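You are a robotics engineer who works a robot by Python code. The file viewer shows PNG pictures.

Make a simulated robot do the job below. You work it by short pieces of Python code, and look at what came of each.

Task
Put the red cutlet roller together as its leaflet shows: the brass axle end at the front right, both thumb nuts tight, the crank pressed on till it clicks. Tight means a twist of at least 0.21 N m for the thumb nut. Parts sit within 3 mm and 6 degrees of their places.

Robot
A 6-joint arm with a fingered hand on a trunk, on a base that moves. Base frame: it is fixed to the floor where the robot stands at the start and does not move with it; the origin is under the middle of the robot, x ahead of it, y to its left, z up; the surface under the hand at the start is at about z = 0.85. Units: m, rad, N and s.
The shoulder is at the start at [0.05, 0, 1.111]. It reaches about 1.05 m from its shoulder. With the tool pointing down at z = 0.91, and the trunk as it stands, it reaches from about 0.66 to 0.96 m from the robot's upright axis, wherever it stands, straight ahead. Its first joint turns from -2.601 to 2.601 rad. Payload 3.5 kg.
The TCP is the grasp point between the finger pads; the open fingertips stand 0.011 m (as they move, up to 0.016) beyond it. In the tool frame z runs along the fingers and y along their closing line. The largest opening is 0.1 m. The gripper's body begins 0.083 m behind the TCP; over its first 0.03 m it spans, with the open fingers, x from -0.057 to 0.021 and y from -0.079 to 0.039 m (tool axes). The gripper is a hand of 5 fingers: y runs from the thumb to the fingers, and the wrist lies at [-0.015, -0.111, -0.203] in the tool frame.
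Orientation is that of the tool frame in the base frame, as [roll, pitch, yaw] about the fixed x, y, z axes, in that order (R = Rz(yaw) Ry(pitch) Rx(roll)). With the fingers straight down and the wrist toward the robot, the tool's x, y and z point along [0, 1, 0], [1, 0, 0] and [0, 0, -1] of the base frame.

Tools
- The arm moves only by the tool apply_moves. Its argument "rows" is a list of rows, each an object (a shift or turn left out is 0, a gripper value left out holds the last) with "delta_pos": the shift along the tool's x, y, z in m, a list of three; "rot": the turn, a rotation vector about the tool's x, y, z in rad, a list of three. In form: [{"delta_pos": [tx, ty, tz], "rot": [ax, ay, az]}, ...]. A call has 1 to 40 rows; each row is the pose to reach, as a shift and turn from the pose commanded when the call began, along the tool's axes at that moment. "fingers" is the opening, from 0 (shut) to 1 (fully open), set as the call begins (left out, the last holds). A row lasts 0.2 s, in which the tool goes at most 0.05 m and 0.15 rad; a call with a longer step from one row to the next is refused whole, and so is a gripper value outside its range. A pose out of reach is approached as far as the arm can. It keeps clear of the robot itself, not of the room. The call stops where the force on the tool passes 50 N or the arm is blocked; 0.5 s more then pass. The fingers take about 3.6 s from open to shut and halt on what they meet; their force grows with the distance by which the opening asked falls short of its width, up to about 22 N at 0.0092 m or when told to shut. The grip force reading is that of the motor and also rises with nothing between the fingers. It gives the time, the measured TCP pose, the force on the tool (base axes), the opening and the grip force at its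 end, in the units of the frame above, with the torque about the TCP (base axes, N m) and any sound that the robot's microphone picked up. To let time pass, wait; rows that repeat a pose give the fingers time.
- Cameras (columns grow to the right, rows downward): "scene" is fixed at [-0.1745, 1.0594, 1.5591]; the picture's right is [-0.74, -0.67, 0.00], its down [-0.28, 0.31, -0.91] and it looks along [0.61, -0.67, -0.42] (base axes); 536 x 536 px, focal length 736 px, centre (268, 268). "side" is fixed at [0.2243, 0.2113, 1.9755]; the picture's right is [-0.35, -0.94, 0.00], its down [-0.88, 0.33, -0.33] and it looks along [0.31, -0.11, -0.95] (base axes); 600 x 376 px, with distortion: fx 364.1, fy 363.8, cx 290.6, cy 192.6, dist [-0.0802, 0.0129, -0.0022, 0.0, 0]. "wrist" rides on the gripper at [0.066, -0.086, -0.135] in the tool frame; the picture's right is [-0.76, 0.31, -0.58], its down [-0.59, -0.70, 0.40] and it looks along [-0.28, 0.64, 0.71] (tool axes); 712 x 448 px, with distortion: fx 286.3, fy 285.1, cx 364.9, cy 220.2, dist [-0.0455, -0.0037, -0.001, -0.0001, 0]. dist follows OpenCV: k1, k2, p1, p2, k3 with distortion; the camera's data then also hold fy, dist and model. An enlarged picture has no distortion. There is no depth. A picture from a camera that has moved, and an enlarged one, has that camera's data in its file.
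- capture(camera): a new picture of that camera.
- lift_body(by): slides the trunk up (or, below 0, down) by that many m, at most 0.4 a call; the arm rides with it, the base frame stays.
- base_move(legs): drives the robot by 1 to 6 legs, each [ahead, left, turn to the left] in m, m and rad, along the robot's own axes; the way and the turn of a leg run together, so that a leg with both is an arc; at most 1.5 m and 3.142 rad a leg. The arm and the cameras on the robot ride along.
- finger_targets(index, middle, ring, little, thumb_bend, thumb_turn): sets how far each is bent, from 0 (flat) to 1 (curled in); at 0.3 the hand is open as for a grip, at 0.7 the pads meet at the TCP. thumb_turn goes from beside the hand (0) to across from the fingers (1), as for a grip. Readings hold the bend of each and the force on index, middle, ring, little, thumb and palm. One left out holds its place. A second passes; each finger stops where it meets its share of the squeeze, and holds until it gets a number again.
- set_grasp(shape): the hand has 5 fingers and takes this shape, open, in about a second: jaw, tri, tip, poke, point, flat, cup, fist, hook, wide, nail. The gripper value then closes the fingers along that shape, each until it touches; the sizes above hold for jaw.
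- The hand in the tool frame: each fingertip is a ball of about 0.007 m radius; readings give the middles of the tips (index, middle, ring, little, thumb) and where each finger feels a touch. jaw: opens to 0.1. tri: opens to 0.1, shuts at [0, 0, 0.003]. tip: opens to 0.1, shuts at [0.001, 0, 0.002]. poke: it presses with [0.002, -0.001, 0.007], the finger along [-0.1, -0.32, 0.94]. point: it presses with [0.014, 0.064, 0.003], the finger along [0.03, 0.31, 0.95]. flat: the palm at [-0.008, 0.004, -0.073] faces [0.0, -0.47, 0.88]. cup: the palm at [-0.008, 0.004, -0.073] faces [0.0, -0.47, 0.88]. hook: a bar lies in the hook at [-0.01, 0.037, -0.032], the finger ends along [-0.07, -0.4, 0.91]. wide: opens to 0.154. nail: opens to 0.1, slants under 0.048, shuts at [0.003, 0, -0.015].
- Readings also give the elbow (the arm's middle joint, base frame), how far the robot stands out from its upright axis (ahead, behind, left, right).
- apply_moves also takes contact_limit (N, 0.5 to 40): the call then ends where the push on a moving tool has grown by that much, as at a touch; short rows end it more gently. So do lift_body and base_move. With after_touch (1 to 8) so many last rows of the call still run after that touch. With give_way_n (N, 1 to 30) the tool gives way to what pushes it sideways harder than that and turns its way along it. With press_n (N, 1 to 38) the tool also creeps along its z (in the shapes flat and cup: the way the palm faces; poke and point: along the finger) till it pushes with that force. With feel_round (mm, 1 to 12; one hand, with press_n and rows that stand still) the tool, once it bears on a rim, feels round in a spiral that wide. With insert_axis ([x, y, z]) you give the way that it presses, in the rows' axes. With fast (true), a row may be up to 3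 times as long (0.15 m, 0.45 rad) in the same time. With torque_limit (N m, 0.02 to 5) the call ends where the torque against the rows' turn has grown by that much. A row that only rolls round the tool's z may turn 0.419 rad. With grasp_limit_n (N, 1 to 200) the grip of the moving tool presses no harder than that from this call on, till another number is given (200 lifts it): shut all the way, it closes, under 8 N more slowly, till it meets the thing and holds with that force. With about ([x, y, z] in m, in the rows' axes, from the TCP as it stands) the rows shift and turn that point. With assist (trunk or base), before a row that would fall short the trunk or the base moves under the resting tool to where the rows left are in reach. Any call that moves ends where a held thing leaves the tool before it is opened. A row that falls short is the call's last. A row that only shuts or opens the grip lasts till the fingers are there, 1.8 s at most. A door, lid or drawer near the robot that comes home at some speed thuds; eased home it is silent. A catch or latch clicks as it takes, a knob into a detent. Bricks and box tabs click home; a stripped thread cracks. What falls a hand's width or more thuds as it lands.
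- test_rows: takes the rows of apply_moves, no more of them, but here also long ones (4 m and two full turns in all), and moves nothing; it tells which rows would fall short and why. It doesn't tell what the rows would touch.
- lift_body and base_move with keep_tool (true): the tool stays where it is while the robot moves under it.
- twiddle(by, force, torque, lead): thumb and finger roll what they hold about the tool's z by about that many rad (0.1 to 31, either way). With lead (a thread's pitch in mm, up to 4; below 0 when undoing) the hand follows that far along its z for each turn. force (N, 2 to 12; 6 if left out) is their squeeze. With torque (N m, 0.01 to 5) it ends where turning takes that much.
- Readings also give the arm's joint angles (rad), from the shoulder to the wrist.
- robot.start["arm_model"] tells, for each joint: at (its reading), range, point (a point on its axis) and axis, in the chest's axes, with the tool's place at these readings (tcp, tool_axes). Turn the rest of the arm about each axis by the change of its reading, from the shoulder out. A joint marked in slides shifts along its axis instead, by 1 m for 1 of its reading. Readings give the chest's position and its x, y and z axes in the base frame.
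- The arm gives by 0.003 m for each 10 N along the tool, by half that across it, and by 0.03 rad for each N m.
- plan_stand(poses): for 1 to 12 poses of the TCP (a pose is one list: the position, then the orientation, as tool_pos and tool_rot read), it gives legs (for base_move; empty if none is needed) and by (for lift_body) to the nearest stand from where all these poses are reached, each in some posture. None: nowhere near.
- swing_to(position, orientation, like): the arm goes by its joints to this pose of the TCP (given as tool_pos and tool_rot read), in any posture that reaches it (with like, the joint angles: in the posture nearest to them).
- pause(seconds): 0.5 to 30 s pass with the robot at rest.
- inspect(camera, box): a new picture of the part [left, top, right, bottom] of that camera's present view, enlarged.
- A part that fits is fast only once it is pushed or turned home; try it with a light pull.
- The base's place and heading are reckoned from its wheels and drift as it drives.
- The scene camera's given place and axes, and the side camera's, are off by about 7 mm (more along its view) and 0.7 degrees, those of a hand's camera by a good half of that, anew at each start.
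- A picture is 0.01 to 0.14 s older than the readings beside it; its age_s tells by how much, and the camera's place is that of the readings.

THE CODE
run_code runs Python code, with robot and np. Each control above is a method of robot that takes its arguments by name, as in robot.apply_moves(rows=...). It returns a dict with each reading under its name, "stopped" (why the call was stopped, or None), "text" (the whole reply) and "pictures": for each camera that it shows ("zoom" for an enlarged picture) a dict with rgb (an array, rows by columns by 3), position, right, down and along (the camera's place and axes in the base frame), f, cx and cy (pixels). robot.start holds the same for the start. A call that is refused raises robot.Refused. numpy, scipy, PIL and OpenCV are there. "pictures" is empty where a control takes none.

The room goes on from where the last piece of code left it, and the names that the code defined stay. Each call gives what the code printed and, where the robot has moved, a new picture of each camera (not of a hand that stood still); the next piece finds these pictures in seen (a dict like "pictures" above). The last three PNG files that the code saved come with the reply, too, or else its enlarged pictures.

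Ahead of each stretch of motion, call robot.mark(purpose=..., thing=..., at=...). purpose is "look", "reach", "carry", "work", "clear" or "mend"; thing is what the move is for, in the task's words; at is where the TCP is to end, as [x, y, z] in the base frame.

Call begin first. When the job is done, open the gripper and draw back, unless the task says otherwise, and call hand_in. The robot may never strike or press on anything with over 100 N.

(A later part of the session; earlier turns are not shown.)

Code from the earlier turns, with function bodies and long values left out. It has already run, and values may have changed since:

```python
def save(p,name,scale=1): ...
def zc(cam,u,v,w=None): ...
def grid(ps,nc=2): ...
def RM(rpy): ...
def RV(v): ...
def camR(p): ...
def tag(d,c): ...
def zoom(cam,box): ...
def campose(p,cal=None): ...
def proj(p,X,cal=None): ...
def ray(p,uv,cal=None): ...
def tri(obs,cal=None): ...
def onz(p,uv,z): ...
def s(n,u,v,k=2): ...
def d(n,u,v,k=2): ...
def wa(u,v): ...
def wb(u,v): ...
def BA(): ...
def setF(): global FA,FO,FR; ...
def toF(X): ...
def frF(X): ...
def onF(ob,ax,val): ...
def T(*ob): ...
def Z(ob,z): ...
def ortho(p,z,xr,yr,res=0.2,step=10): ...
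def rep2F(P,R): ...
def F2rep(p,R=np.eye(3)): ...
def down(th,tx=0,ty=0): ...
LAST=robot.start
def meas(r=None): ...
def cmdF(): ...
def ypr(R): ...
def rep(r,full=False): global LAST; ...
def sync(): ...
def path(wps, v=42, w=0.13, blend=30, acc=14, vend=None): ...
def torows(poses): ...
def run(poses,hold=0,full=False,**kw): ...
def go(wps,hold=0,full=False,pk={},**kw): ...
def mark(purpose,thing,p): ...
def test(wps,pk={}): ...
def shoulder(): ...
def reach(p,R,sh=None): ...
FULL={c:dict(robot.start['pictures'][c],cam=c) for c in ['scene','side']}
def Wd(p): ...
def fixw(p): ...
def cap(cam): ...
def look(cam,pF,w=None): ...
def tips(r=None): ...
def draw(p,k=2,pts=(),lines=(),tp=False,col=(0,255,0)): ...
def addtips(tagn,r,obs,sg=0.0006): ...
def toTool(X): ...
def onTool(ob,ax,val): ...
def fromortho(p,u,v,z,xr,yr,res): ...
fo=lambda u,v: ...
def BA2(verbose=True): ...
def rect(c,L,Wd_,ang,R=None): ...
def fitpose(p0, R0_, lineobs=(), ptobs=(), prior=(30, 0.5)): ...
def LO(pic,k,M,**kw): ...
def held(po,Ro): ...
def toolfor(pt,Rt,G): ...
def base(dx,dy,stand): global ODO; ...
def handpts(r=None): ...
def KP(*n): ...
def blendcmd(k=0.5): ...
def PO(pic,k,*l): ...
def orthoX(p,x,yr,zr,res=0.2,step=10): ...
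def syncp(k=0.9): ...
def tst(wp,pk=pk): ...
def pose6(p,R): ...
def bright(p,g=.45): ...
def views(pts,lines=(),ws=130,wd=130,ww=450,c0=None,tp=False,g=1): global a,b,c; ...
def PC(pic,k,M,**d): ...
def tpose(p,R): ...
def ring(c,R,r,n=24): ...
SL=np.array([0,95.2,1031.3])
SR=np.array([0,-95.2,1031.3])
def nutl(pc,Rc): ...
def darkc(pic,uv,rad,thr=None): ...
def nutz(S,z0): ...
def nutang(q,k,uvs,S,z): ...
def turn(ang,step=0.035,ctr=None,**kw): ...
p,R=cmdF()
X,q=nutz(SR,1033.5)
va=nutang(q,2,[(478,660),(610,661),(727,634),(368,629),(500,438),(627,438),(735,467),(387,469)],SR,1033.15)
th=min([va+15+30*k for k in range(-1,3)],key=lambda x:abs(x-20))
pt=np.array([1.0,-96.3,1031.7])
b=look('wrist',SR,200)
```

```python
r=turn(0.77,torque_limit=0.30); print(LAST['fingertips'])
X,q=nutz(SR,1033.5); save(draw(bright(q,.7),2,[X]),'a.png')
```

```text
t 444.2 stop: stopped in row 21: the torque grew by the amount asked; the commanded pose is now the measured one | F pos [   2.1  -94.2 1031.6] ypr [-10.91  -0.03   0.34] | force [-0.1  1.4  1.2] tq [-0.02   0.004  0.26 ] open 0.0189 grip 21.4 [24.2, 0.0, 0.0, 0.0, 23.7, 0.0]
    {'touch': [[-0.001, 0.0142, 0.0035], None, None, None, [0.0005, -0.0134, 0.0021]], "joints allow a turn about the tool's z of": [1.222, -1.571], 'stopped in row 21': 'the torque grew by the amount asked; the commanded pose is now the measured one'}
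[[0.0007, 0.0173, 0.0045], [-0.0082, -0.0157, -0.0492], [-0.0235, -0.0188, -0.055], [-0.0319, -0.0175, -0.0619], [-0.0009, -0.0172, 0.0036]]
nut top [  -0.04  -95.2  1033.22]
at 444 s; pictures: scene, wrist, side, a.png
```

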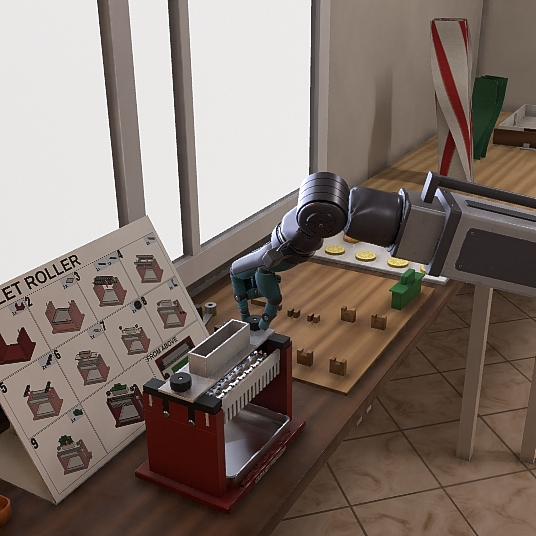

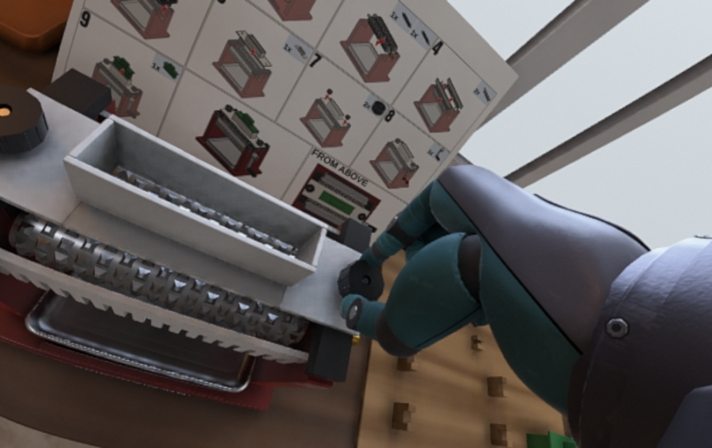

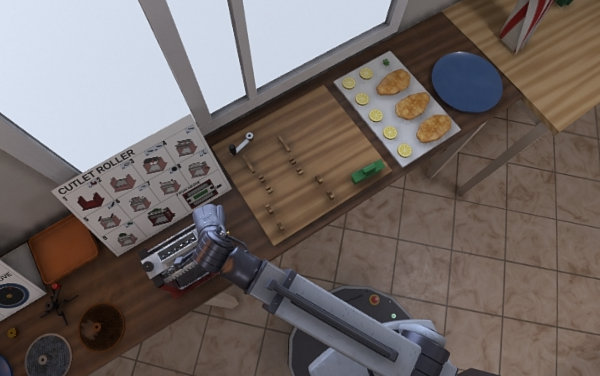

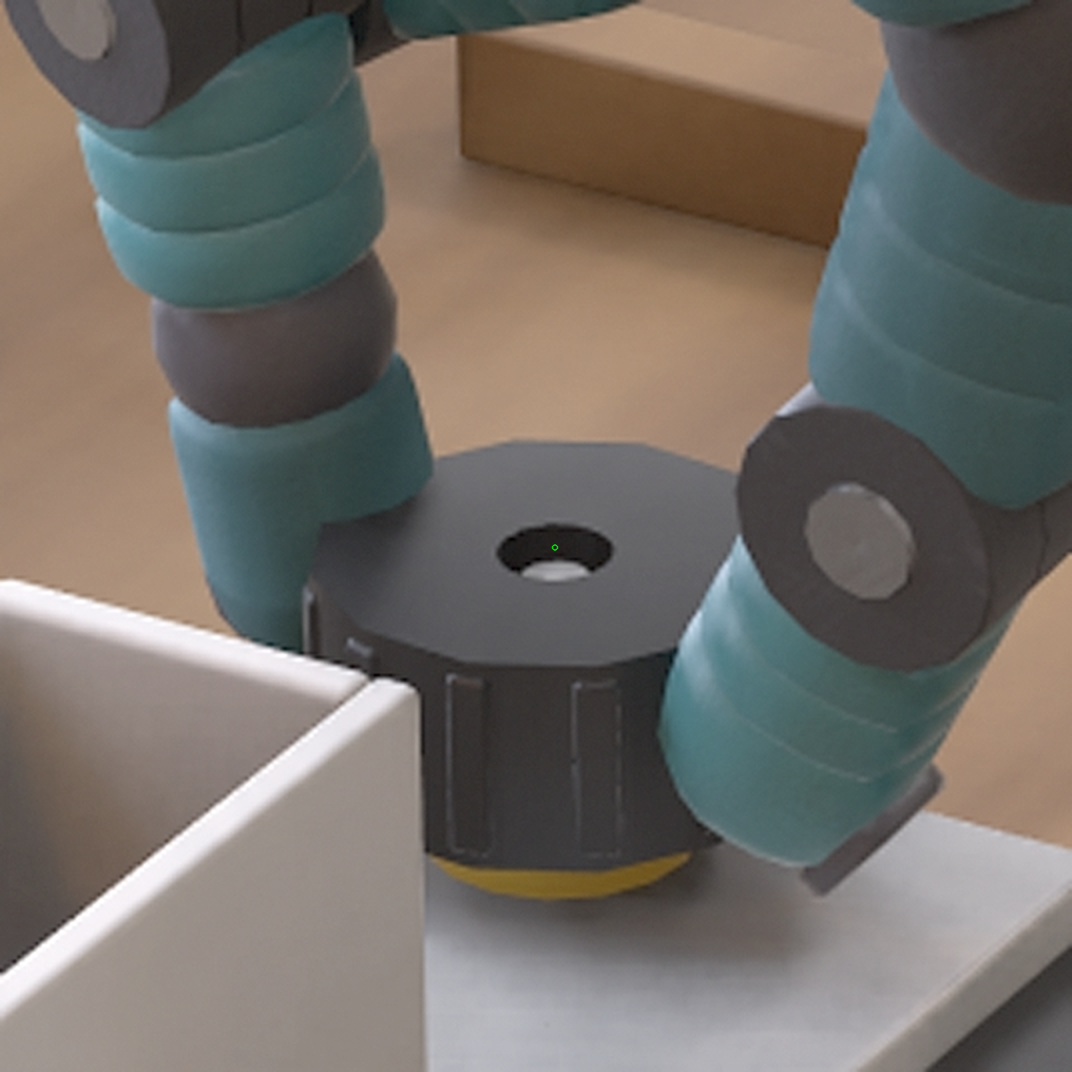

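```python
FULL['scene']=cap('scene'); FULL['side']=cap('side')
w1=fixw(zoom('wrist',[160,88,290,170])); w2=fixw(zoom('wrist',[325,120,455,202]))
w3=fixw(zoom('wrist',[280,150,410,232])); w4=fixw(zoom('wrist',[400,120,480,170]))
save(np.vstack([np.hstack([draw(bright(w1,.6),1.1),draw(bright(w2,.6),1.1)]),np.hstack([draw(bright(w3,.6),1.1),draw(bright(w4,.6),1.1)])]),'b.png')
hc=np.array([262.5,-354,879.2])
a=look('scene',[252,-320,880],60); c=look('side',[252,-320,880],50)
save(draw(bright(a,.7),2,[hc]),'a.png'); save(draw(bright(c,.7),2,[hc]),'c.png')
```

```text
at 444 s; pictures: b.png, a.png, c.png
```

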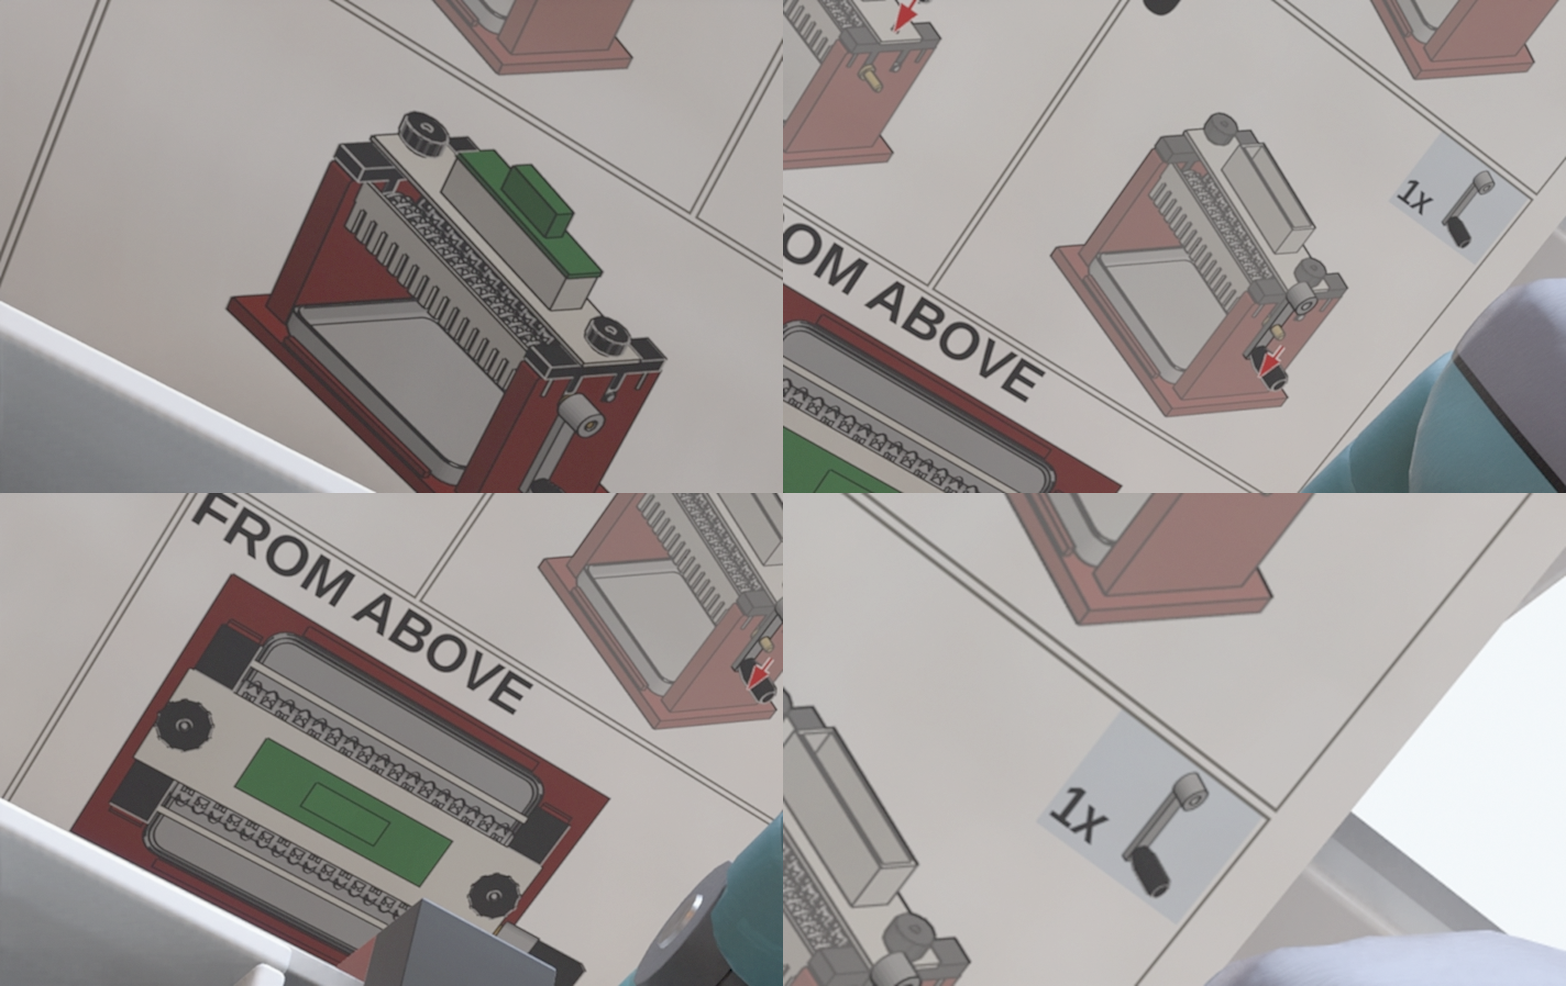

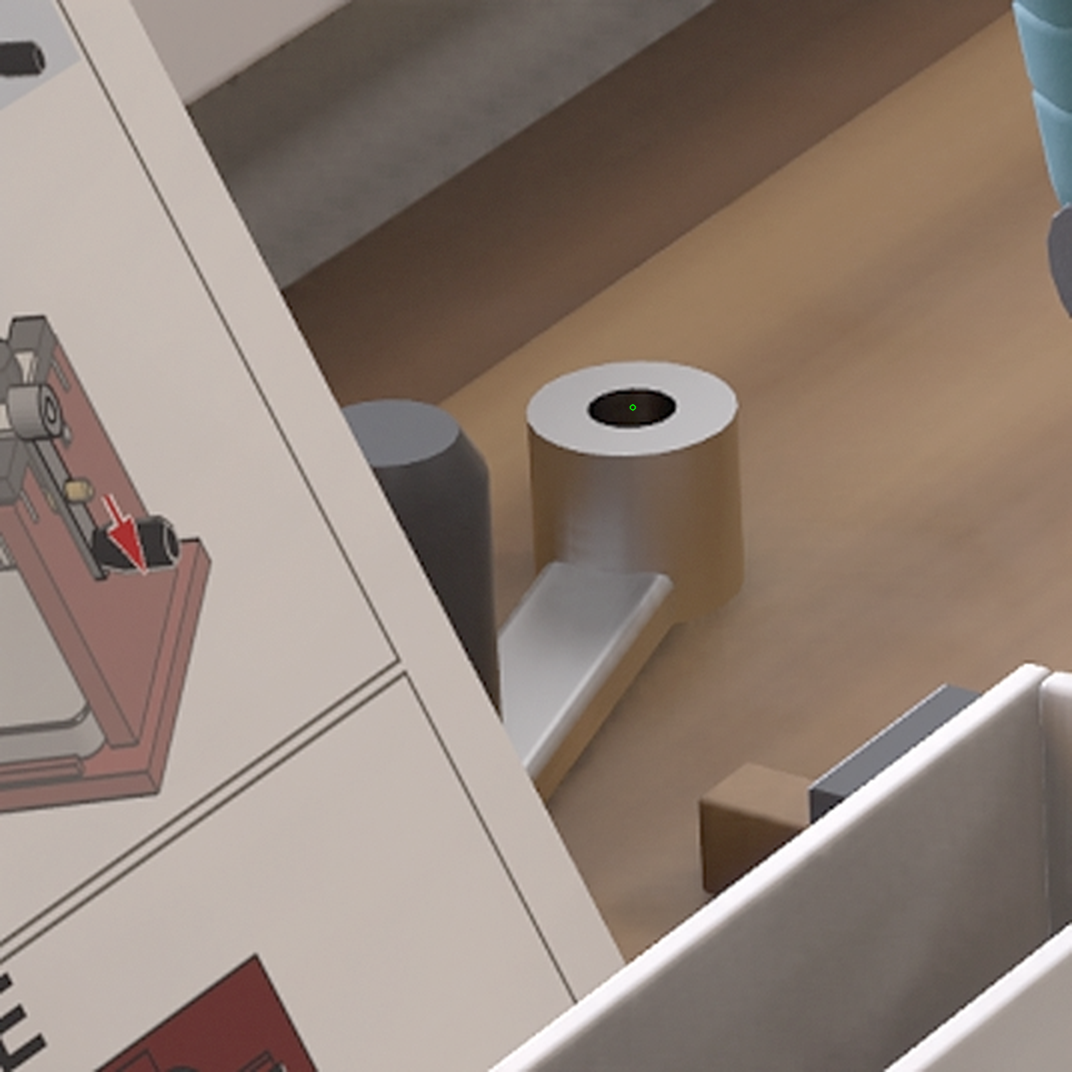

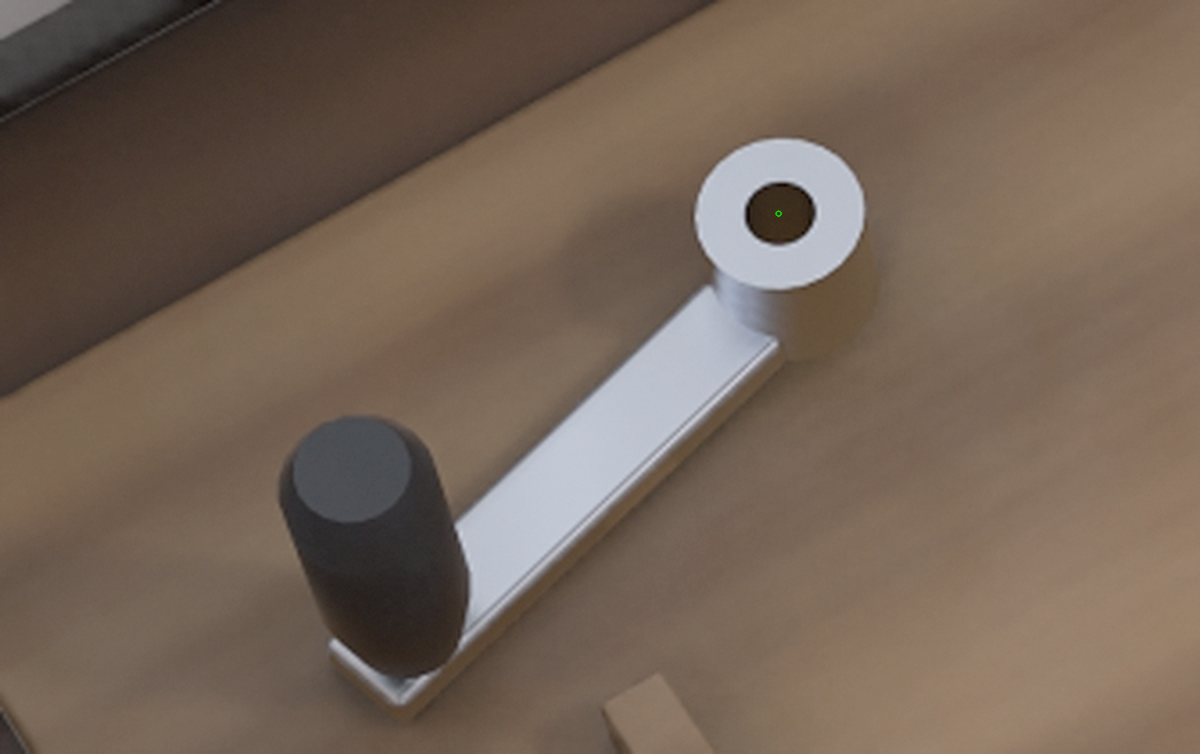

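```python
hc,e=T((a,np.array([632,408])/2),(c,np.array([780,213.5])/2)); ht,e2=T((a,np.array([392,432])/2),(c,np.array([352,469])/2)); print(hc,e,ht,e2)
d=ht-hc; cy=np.degrees(np.arctan2(d[1],d[0])); print(cy,np.hypot(d[0],d[1]),d[2])
Rcr=RV([0,0,np.radians(cy)])
for uv in [(329,644),(404,706),(708,286),(779,343)]: print(np.round(Rcr.T@(toF(onz(c,np.array(uv)/2,.8632))*1000-hc),1))
Rins=np.array([[0,0,-1],[1,0,0],[0,-1,0]],float).T  # crank x down, z to -y
print(np.linalg.det(Rins))
AX=np.array([-21,-110.2,973.8])
for th in (62,68,72):
    Rg=down(th); pg=hc+[0,0,-2]; Gc=(Rg.T@(hc-pg),Rg.T@Rcr)
    seq=[(np.array([2,-95,1090.]),down(-10)),(np.array([150,-280,1060.]),down(30)),(pg+[0,0,90],Rg),(pg,Rg),(pg+[-10,0,80],Rg),toolfor(AX+[0,-70,0],Rins,Gc),toolfor(AX+[0,-20,0],Rins,Gc)]
    print(th,[reach(*w) for w in seq],robot.test_rows(rows=torows(seq))['text'].split('\n')[0])
```

```text
[ 262.6 -354.2  879. ] 0.1 [ 241.9 -279.   914.3] 0.3
105.39041715502161 77.99698712129847 35.299999999999955
[ 87.   -7.3 -15.8]
[ 86.8   7.5 -15.8]
[ 10.4  -6.7 -15.8]
[ 10.2   7.3 -15.8]
1.0
62 [(528, 80), (630, 72), (789, 83), (787, 77), (778, 82), (600, 117), (597, 113)] would fall short: row 6, 7 (row 6: joint 5 at its end (1 is at the shoulder); short by 0.103 m and 1.082 rad; another posture of the arm reaches the last pose; with assist the robot looks for a place from which the rows are in reach)
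68 [(528, 80), (630, 72), (800, 86), (799, 81), (790, 86), (590, 114), (587, 110)] would fall short: row 6 (row 6: joint 5 at its end (1 is at the shoulder); short by 0.07 m and 0.75 rad; another posture of the arm reaches the last pose; with assist the robot looks for a place from which the rows are in reach)
72 [(528, 80), (630, 72), (808, 88), (807, 83), (797, 88), (583, 112), (580, 108)] would fall short: row 3, 6, 7 (row 3: the arm would meet the robot's body; short by 0.005 m and 0.017 rad; another posture of the arm reaches the last pose; with assist the robot looks for a place from which the rows are in reach)
at 444 s; pictures: scene, wrist, side
```

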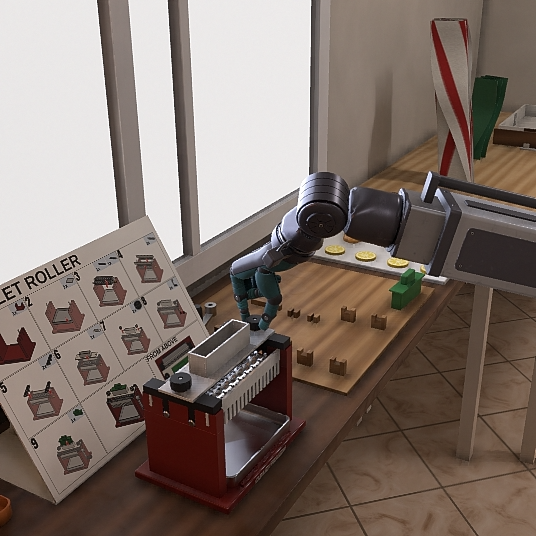

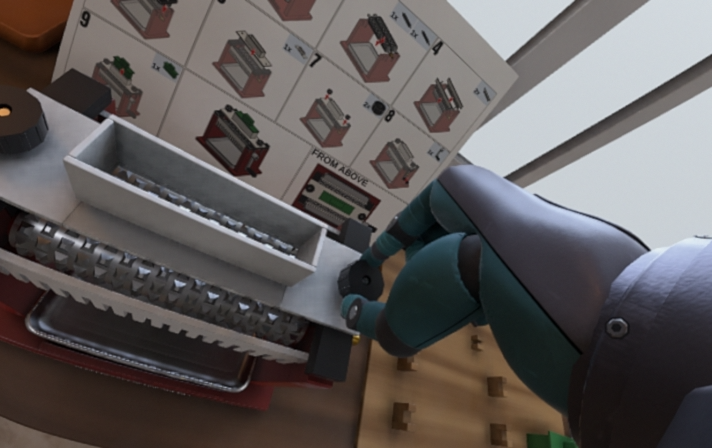

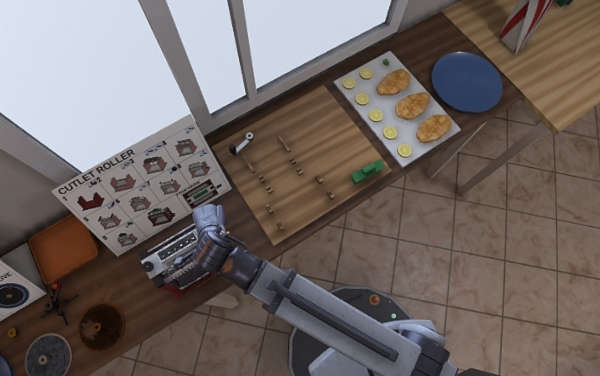

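```python
def camang(p,R,sh=None):
    sh=shoulder() if sh is None else sh
    w=p+R@np.array([-15,-111,-203.]); u=(sh-w)/np.linalg.norm(sh-w); cpos=p+R@np.array([66,-86,-135.])-w
    return round(np.linalg.norm(cpos-u*(cpos@u))) if cpos@u>0 else 999
def trial(th,dsh):
    Rg=down(th); pg=hc+[0,0,-2]; Gc=(Rg.T@(hc-pg),Rg.T@Rcr); dsh=np.array(dsh,float)
    seq=[(np.array([2,-95,1090.]),down(-10)),(np.array([150,-280,1060.]),down(30)),(pg+[0,0,70],Rg),(pg,Rg)]
    seq+=[(w[0]-dsh,w[1]) for w in [(pg+[0,0,dsh[2]],Rg),toolfor(AX+[0,-75,0],Rins,Gc),toolfor(AX+[0,-45,0],Rins,Gc),toolfor(AX+[0,-18,0],Rins,Gc)]]
    print(th,dsh,[reach(*w)+(camang(*w),) for w in seq[2:]],robot.test_rows(rows=torows(seq))['text'].split('\n')[0][:170])
for th in (62,67):
    for dsh in ([0,0,95],[0,-60,95]): trial(th,dsh)
```

```text
62 [ 0.  0. 95.] [(787, 81, 81), (787, 77, 86), (787, 77, 86), (616, 112, 999), (614, 110, 999), (613, 108, 999)] every row is in reach
62 [  0. -60.  95.] [(787, 81, 81), (787, 77, 86), (779, 75, 89), (613, 108, 999), (613, 105, 999), (615, 103, 999)] every row is in reach
67 [ 0.  0. 95.] [(797, 84, 77), (797, 80, 83), (797, 80, 83), (607, 110, 999), (604, 107, 999), (603, 105, 999)] every row is in reach
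67 [  0. -60.  95.] [(797, 84, 77), (797, 80, 83), (789, 78, 86), (603, 105, 999), (604, 103, 999), (606, 101, 999)] every row is in reach
at 444 s; pictures: scene, wrist, side
```

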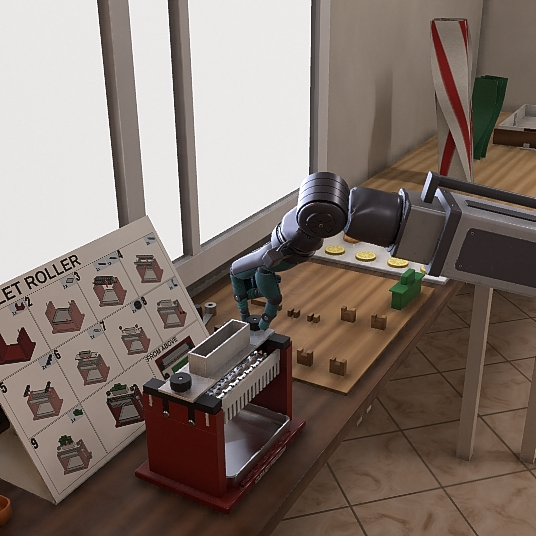

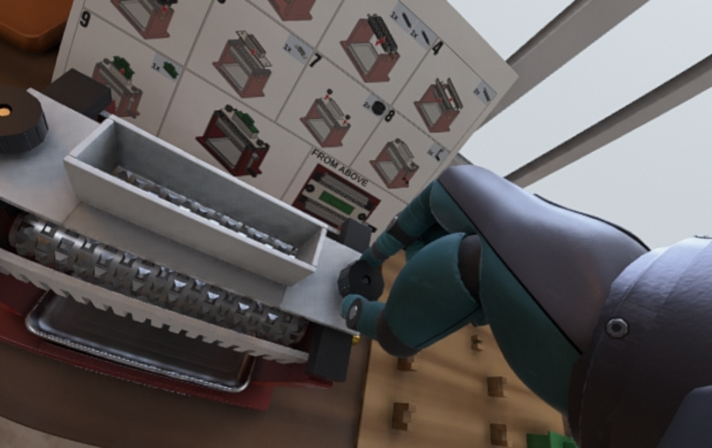

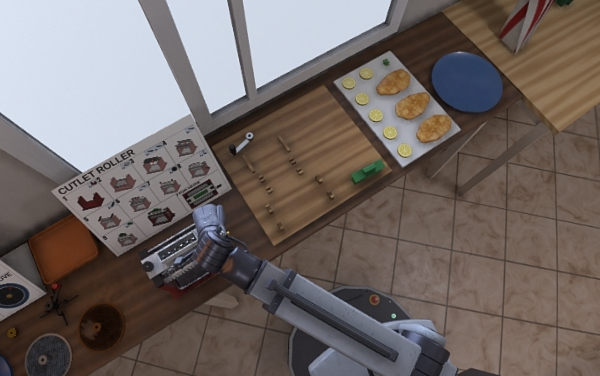

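```python
p,R=cmdF(); mark('clear','thumb nut',[30,-130,1090])
r=run([(p+[-0.5,-0.5,0.5],R)],hold=1,fingers=0.45)
X,qR=nutz(SR,1033.5); print(LAST['fingertips'])
if max(r['finger forces'])<1:
    r=go([(p+[0,0,45],R),(np.array([35,-135,1088]),down(3))],pk=dict(blend=20,acc=7,v=30,vend=10))
    r=rep(robot.set_grasp(shape='tri')); print(LAST['fingertips'])
X,q=nutz(SL,1033); save(np.hstack([draw(bright(q,.7),1.4),draw(bright(qR,.7),1.4)]),'a.png')
```

```text
t 446.1 stop: None | F pos [   0.8  -97.2 1032.6] ypr [-11.48  -0.03   0.4 ] | force [ 0.4 -0.4 -0.6] tq [-0.003  0.031 -0.01 ] open 0.0462 grip 0.1 [0.0, 0.1, 0.0, 0.1, 0.0, 0.0]
    {"joints allow a turn about the tool's z of": [1.222, -1.571]}
nut top [  -0.02  -95.2  1033.26]
[[0.0002, 0.0296, 0.0042], [-0.0086, -0.0131, -0.0334], [-0.0236, -0.0176, -0.0413], [-0.0329, -0.0165, -0.0483], [0.0001, -0.0313, 0.0016]]
t 447.9 stop: None | F pos [  34.2 -136.9 1089.4] ypr [2.67 0.09 0.11] | force [-0.3  0.7  0.2] tq [ 0.006 -0.022  0.01 ] open 0.0462 grip 0.1 [0.1, 0.0, 0.0, 0.1, 0.0, 0.0]
    {"joints allow a turn about the tool's z of": [1.396, -1.222]}
t 448.8 stop: None | F pos [  34.  -137.  1089.1] ypr [2.56 0.09 0.  ] | force [-1.   0.3 -0.4] tq [-0.022 -0.006  0.   ] open 0.0978 grip 0.1 [0.1, 0.1, 0.0, 0.0, 0.0, 0.1]
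[[0.0079, 0.0546, -0.0003], [-0.0087, 0.0504, 0.0052], [-0.0236, -0.0176, -0.0413], [-0.0329, -0.0165, -0.0483], [-0.0006, -0.0561, 0.0032]]
nut top [  -0.19   95.2  1033.74]
at 449 s; pictures: scene, wrist, side, a.png
```

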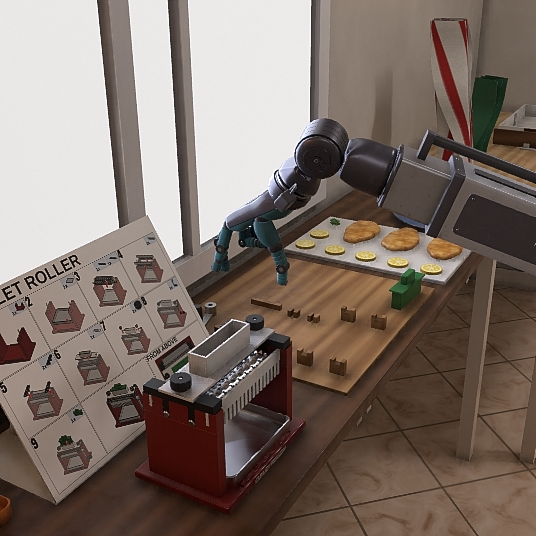

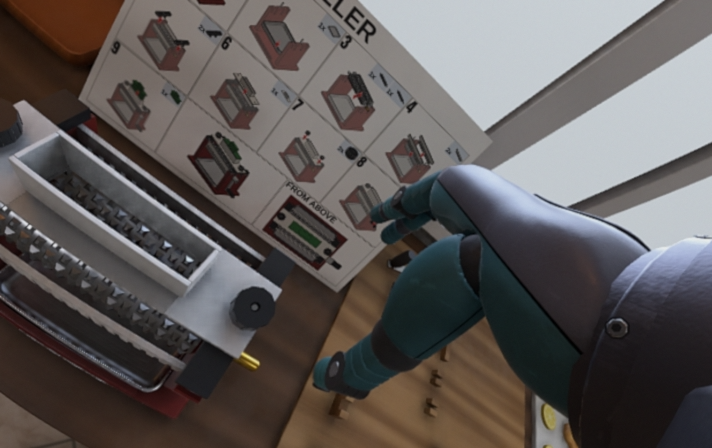

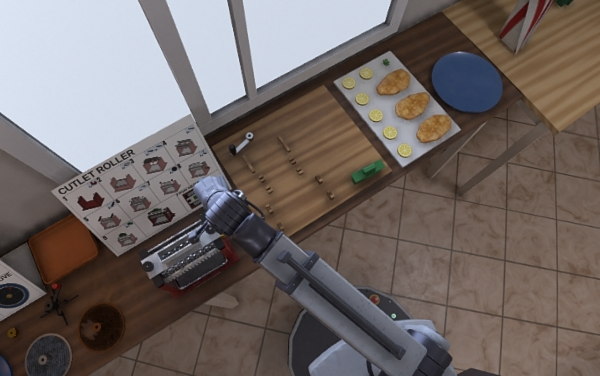

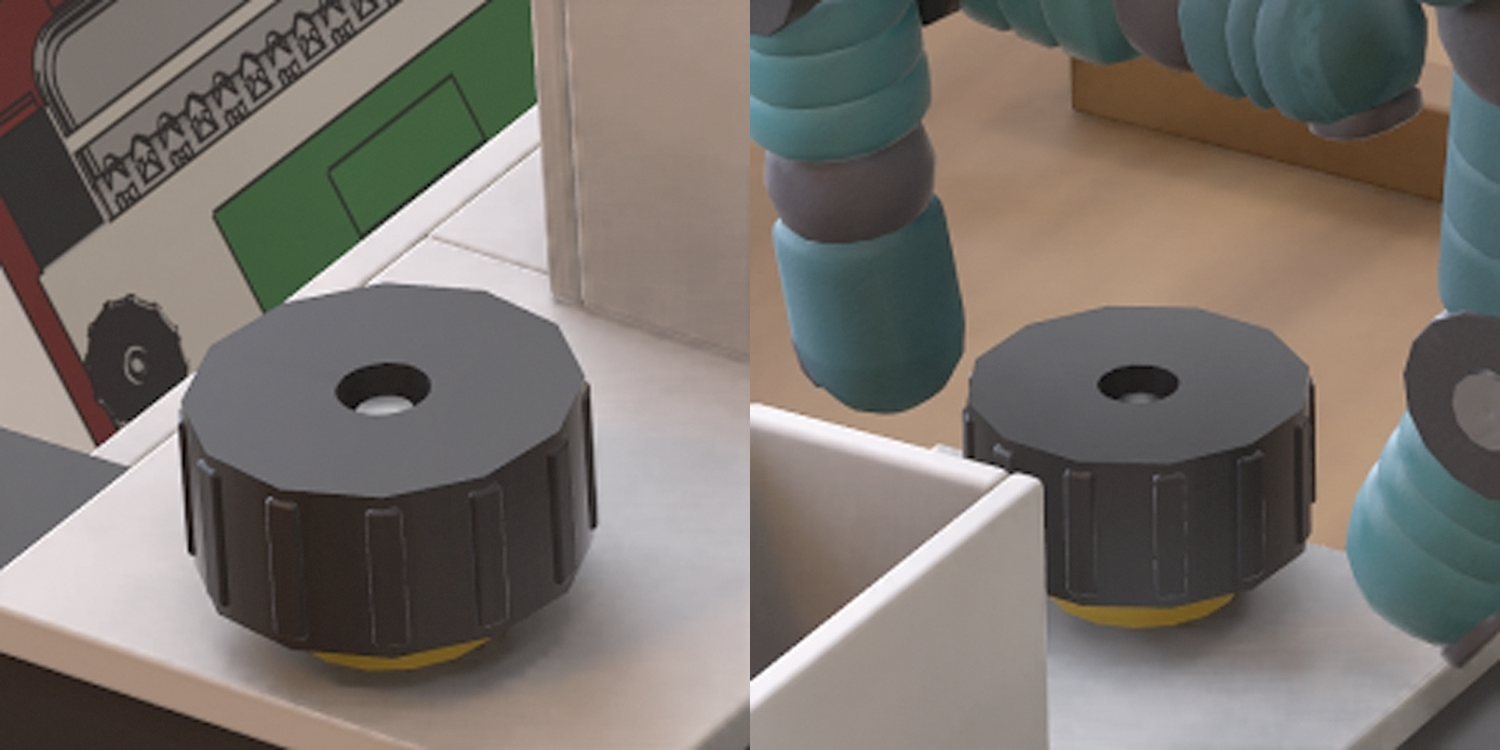

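```python
Rg=down(67); pg=hc+[0,0,-1.5]+Rg@np.array([0.3,-1,0])
mark('reach','crank',pg)
wp=[(np.array([165,-305,1035]),down(38)),(pg+[-3,0,75],Rg),(pg+[0,0,22],Rg)]
if tst(wp): r=go(wp,pk=dict(blend=40,acc=10,v=38,vend=5),fingers=0.40)
syncp(); blendcmd(.4); print(LAST['fingertips'])
views([hc],[],ws=80,wd=80,ww=350,c0=hc+[0,0,15],tp=True,g=.8)
```

```text
every row is in reach [(652, 74), (794, 85), (796, 82)]
t 453.2 stop: None | F pos [ 257.4 -358.3  897.7] ypr [66.27 -0.32  0.29] | force [-0.6  0.6  0. ] tq [-0.017  0.014  0.01 ] open 0.0389 grip 0.0 [0.1, 0.0, 0.0, 0.1, 0.0, 0.0]
    {"joints allow a turn about the tool's z of": [2.793, -0.175]}
   NOTE: off the aim by [-4.5 -3.3 -1.8]
time_s: 453.2
tool_pos: [0.8215, 0.1336, 0.8977]
tool_rot: [3.136, -0.005, 2.942]
force: [-0.7, 0.5, 0.0]
wrist_torque: [-0.02, 0.01, 0.01]
opening: 0.0389
grasp_force: 0.0
shape: tri
bend: [0.54, 0.54, 0.94, 0.96, 0.54, 1.0]
finger forces: [0.1, 0.0, 0.0, 0.1, 0.0, 0.0]
fingertips: [[0.0073, 0.0274, 0.0041], [-0.0094, 0.0268, 0.0044], [-0.0236, -0.0176, -0.0413], [-0.0329, -0.0165, -0.0483], [-0.
[[0.0073, 0.0274, 0.0041], [-0.0094, 0.0268, 0.0044], [-0.0236, -0.0176, -0.0413], [-0.0329, -0.0165, -0.0483], [-0.0004, -0.0278, 0.0036]]
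at 453 s; pictures: scene, wrist, side, a.png, b.png, c.png
```

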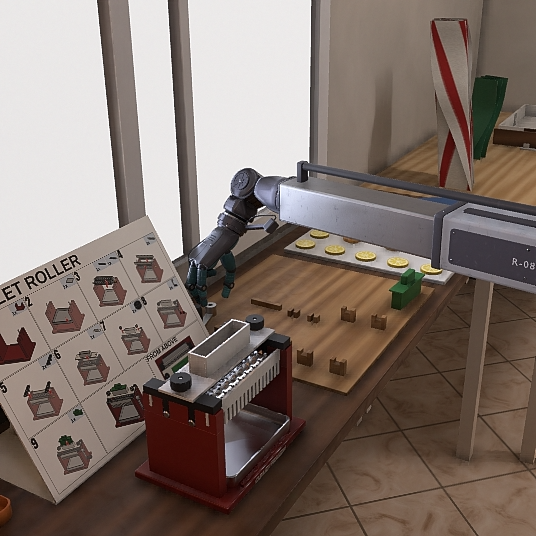

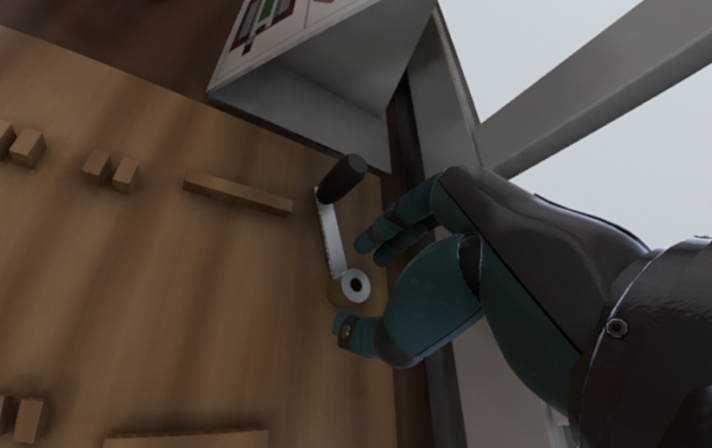

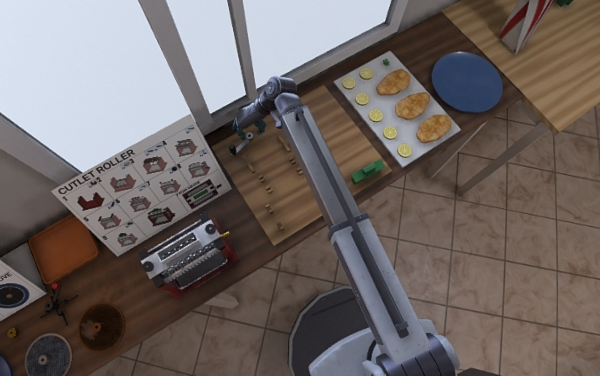

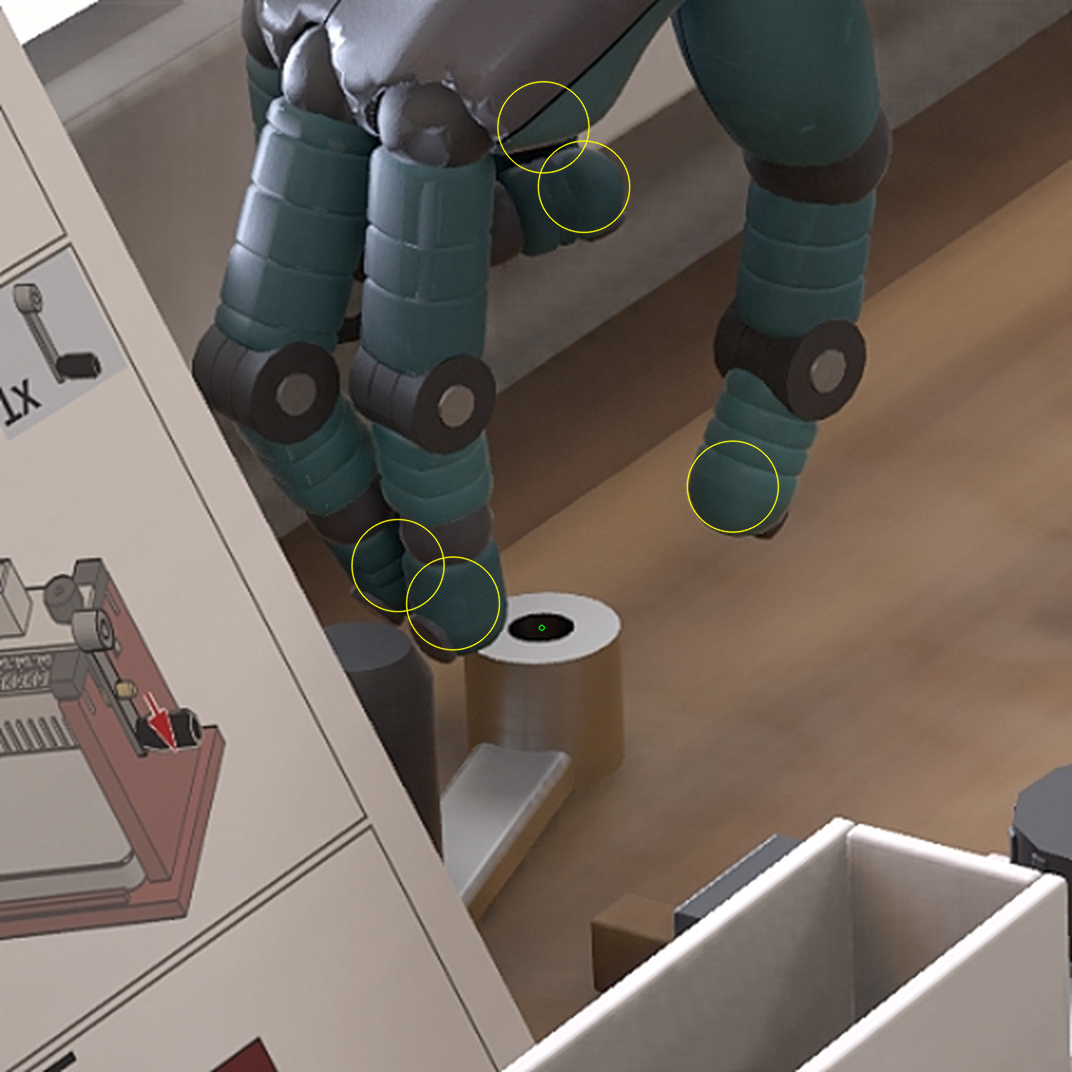

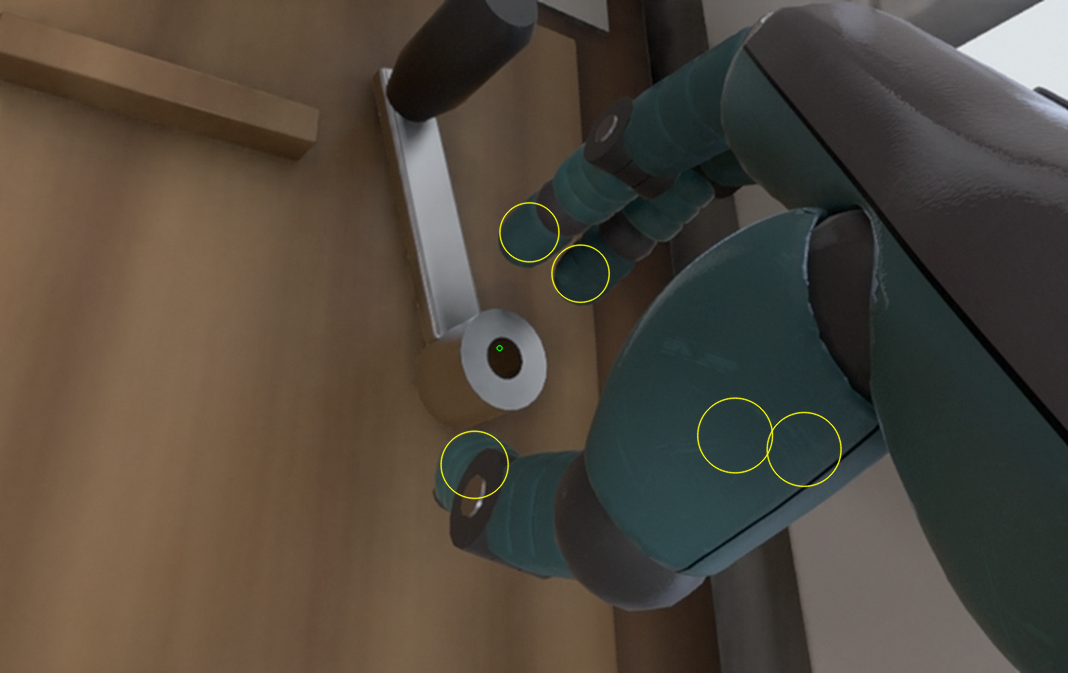

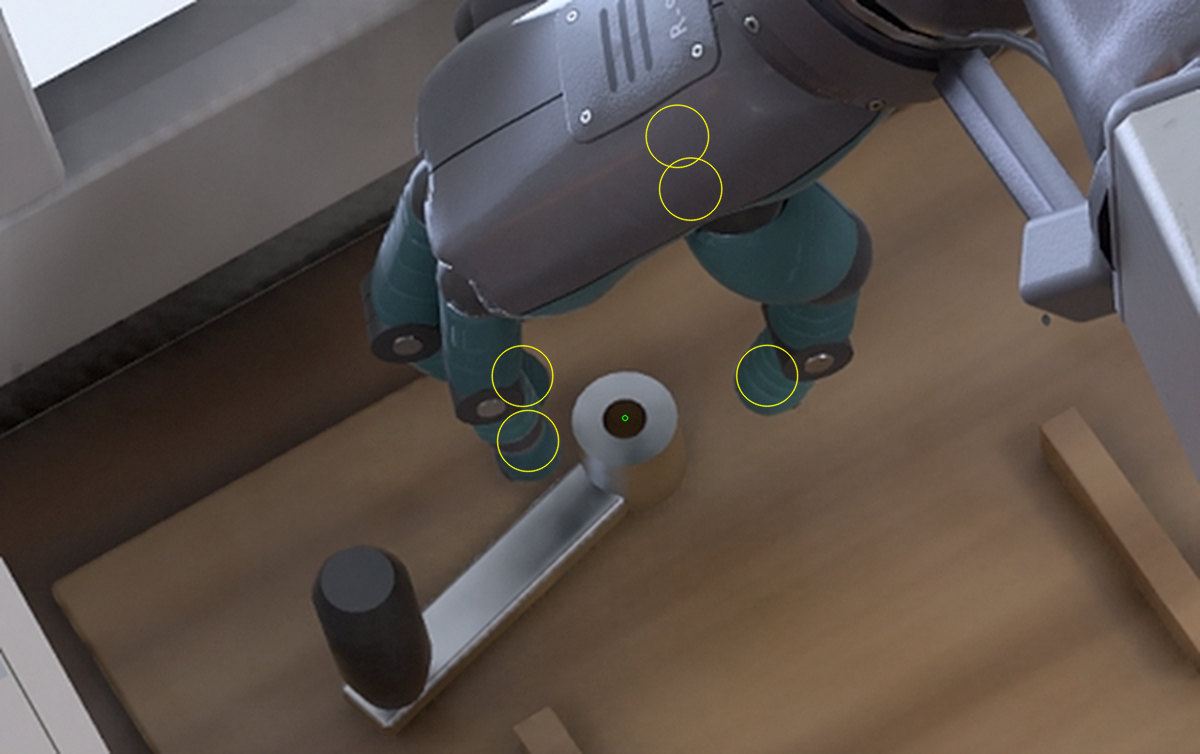

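```python
for z in (879,880): print(np.round(toF(onz(b,np.array([504.5,358])/1.5,z/1000))*1000,1))
hr=(toF(onz(b,np.array([504.5,358])/1.5,.8793))*1000*0.6+hc*0.4); print(hr)
pg=hr+[0,0,-2]+Rg@np.array([0.7,-1,0])
r=run([(pg+[0,0,z],Rg) for z in (18,14,9.5,5.5,2,0)],contact_limit=4)
views([hc],[],ws=70,wd=60,ww=300,c0=hc+[0,0,5],tp=True,g=.8)
```

```text
[ 263.9 -356.4  879. ]
[ 263.3 -356.7  880. ]
[ 263.2783 -355.5725  879.18  ]
t 454.7 stop: None | F pos [ 261.7 -357.   879. ] ypr [66.9  -0.03  0.29] | force [-0.  -0.5  0.4] tq [ 0.031  0.003 -0.02 ] open 0.0389 grip 0.0 [0.0, 0.1, 0.0, 0.0, 0.0, 0.0]
    {"joints allow a turn about the tool's z of": [2.793, -0.175]}
at 455 s; pictures: scene, wrist, side, a.png, b.png, c.png
```

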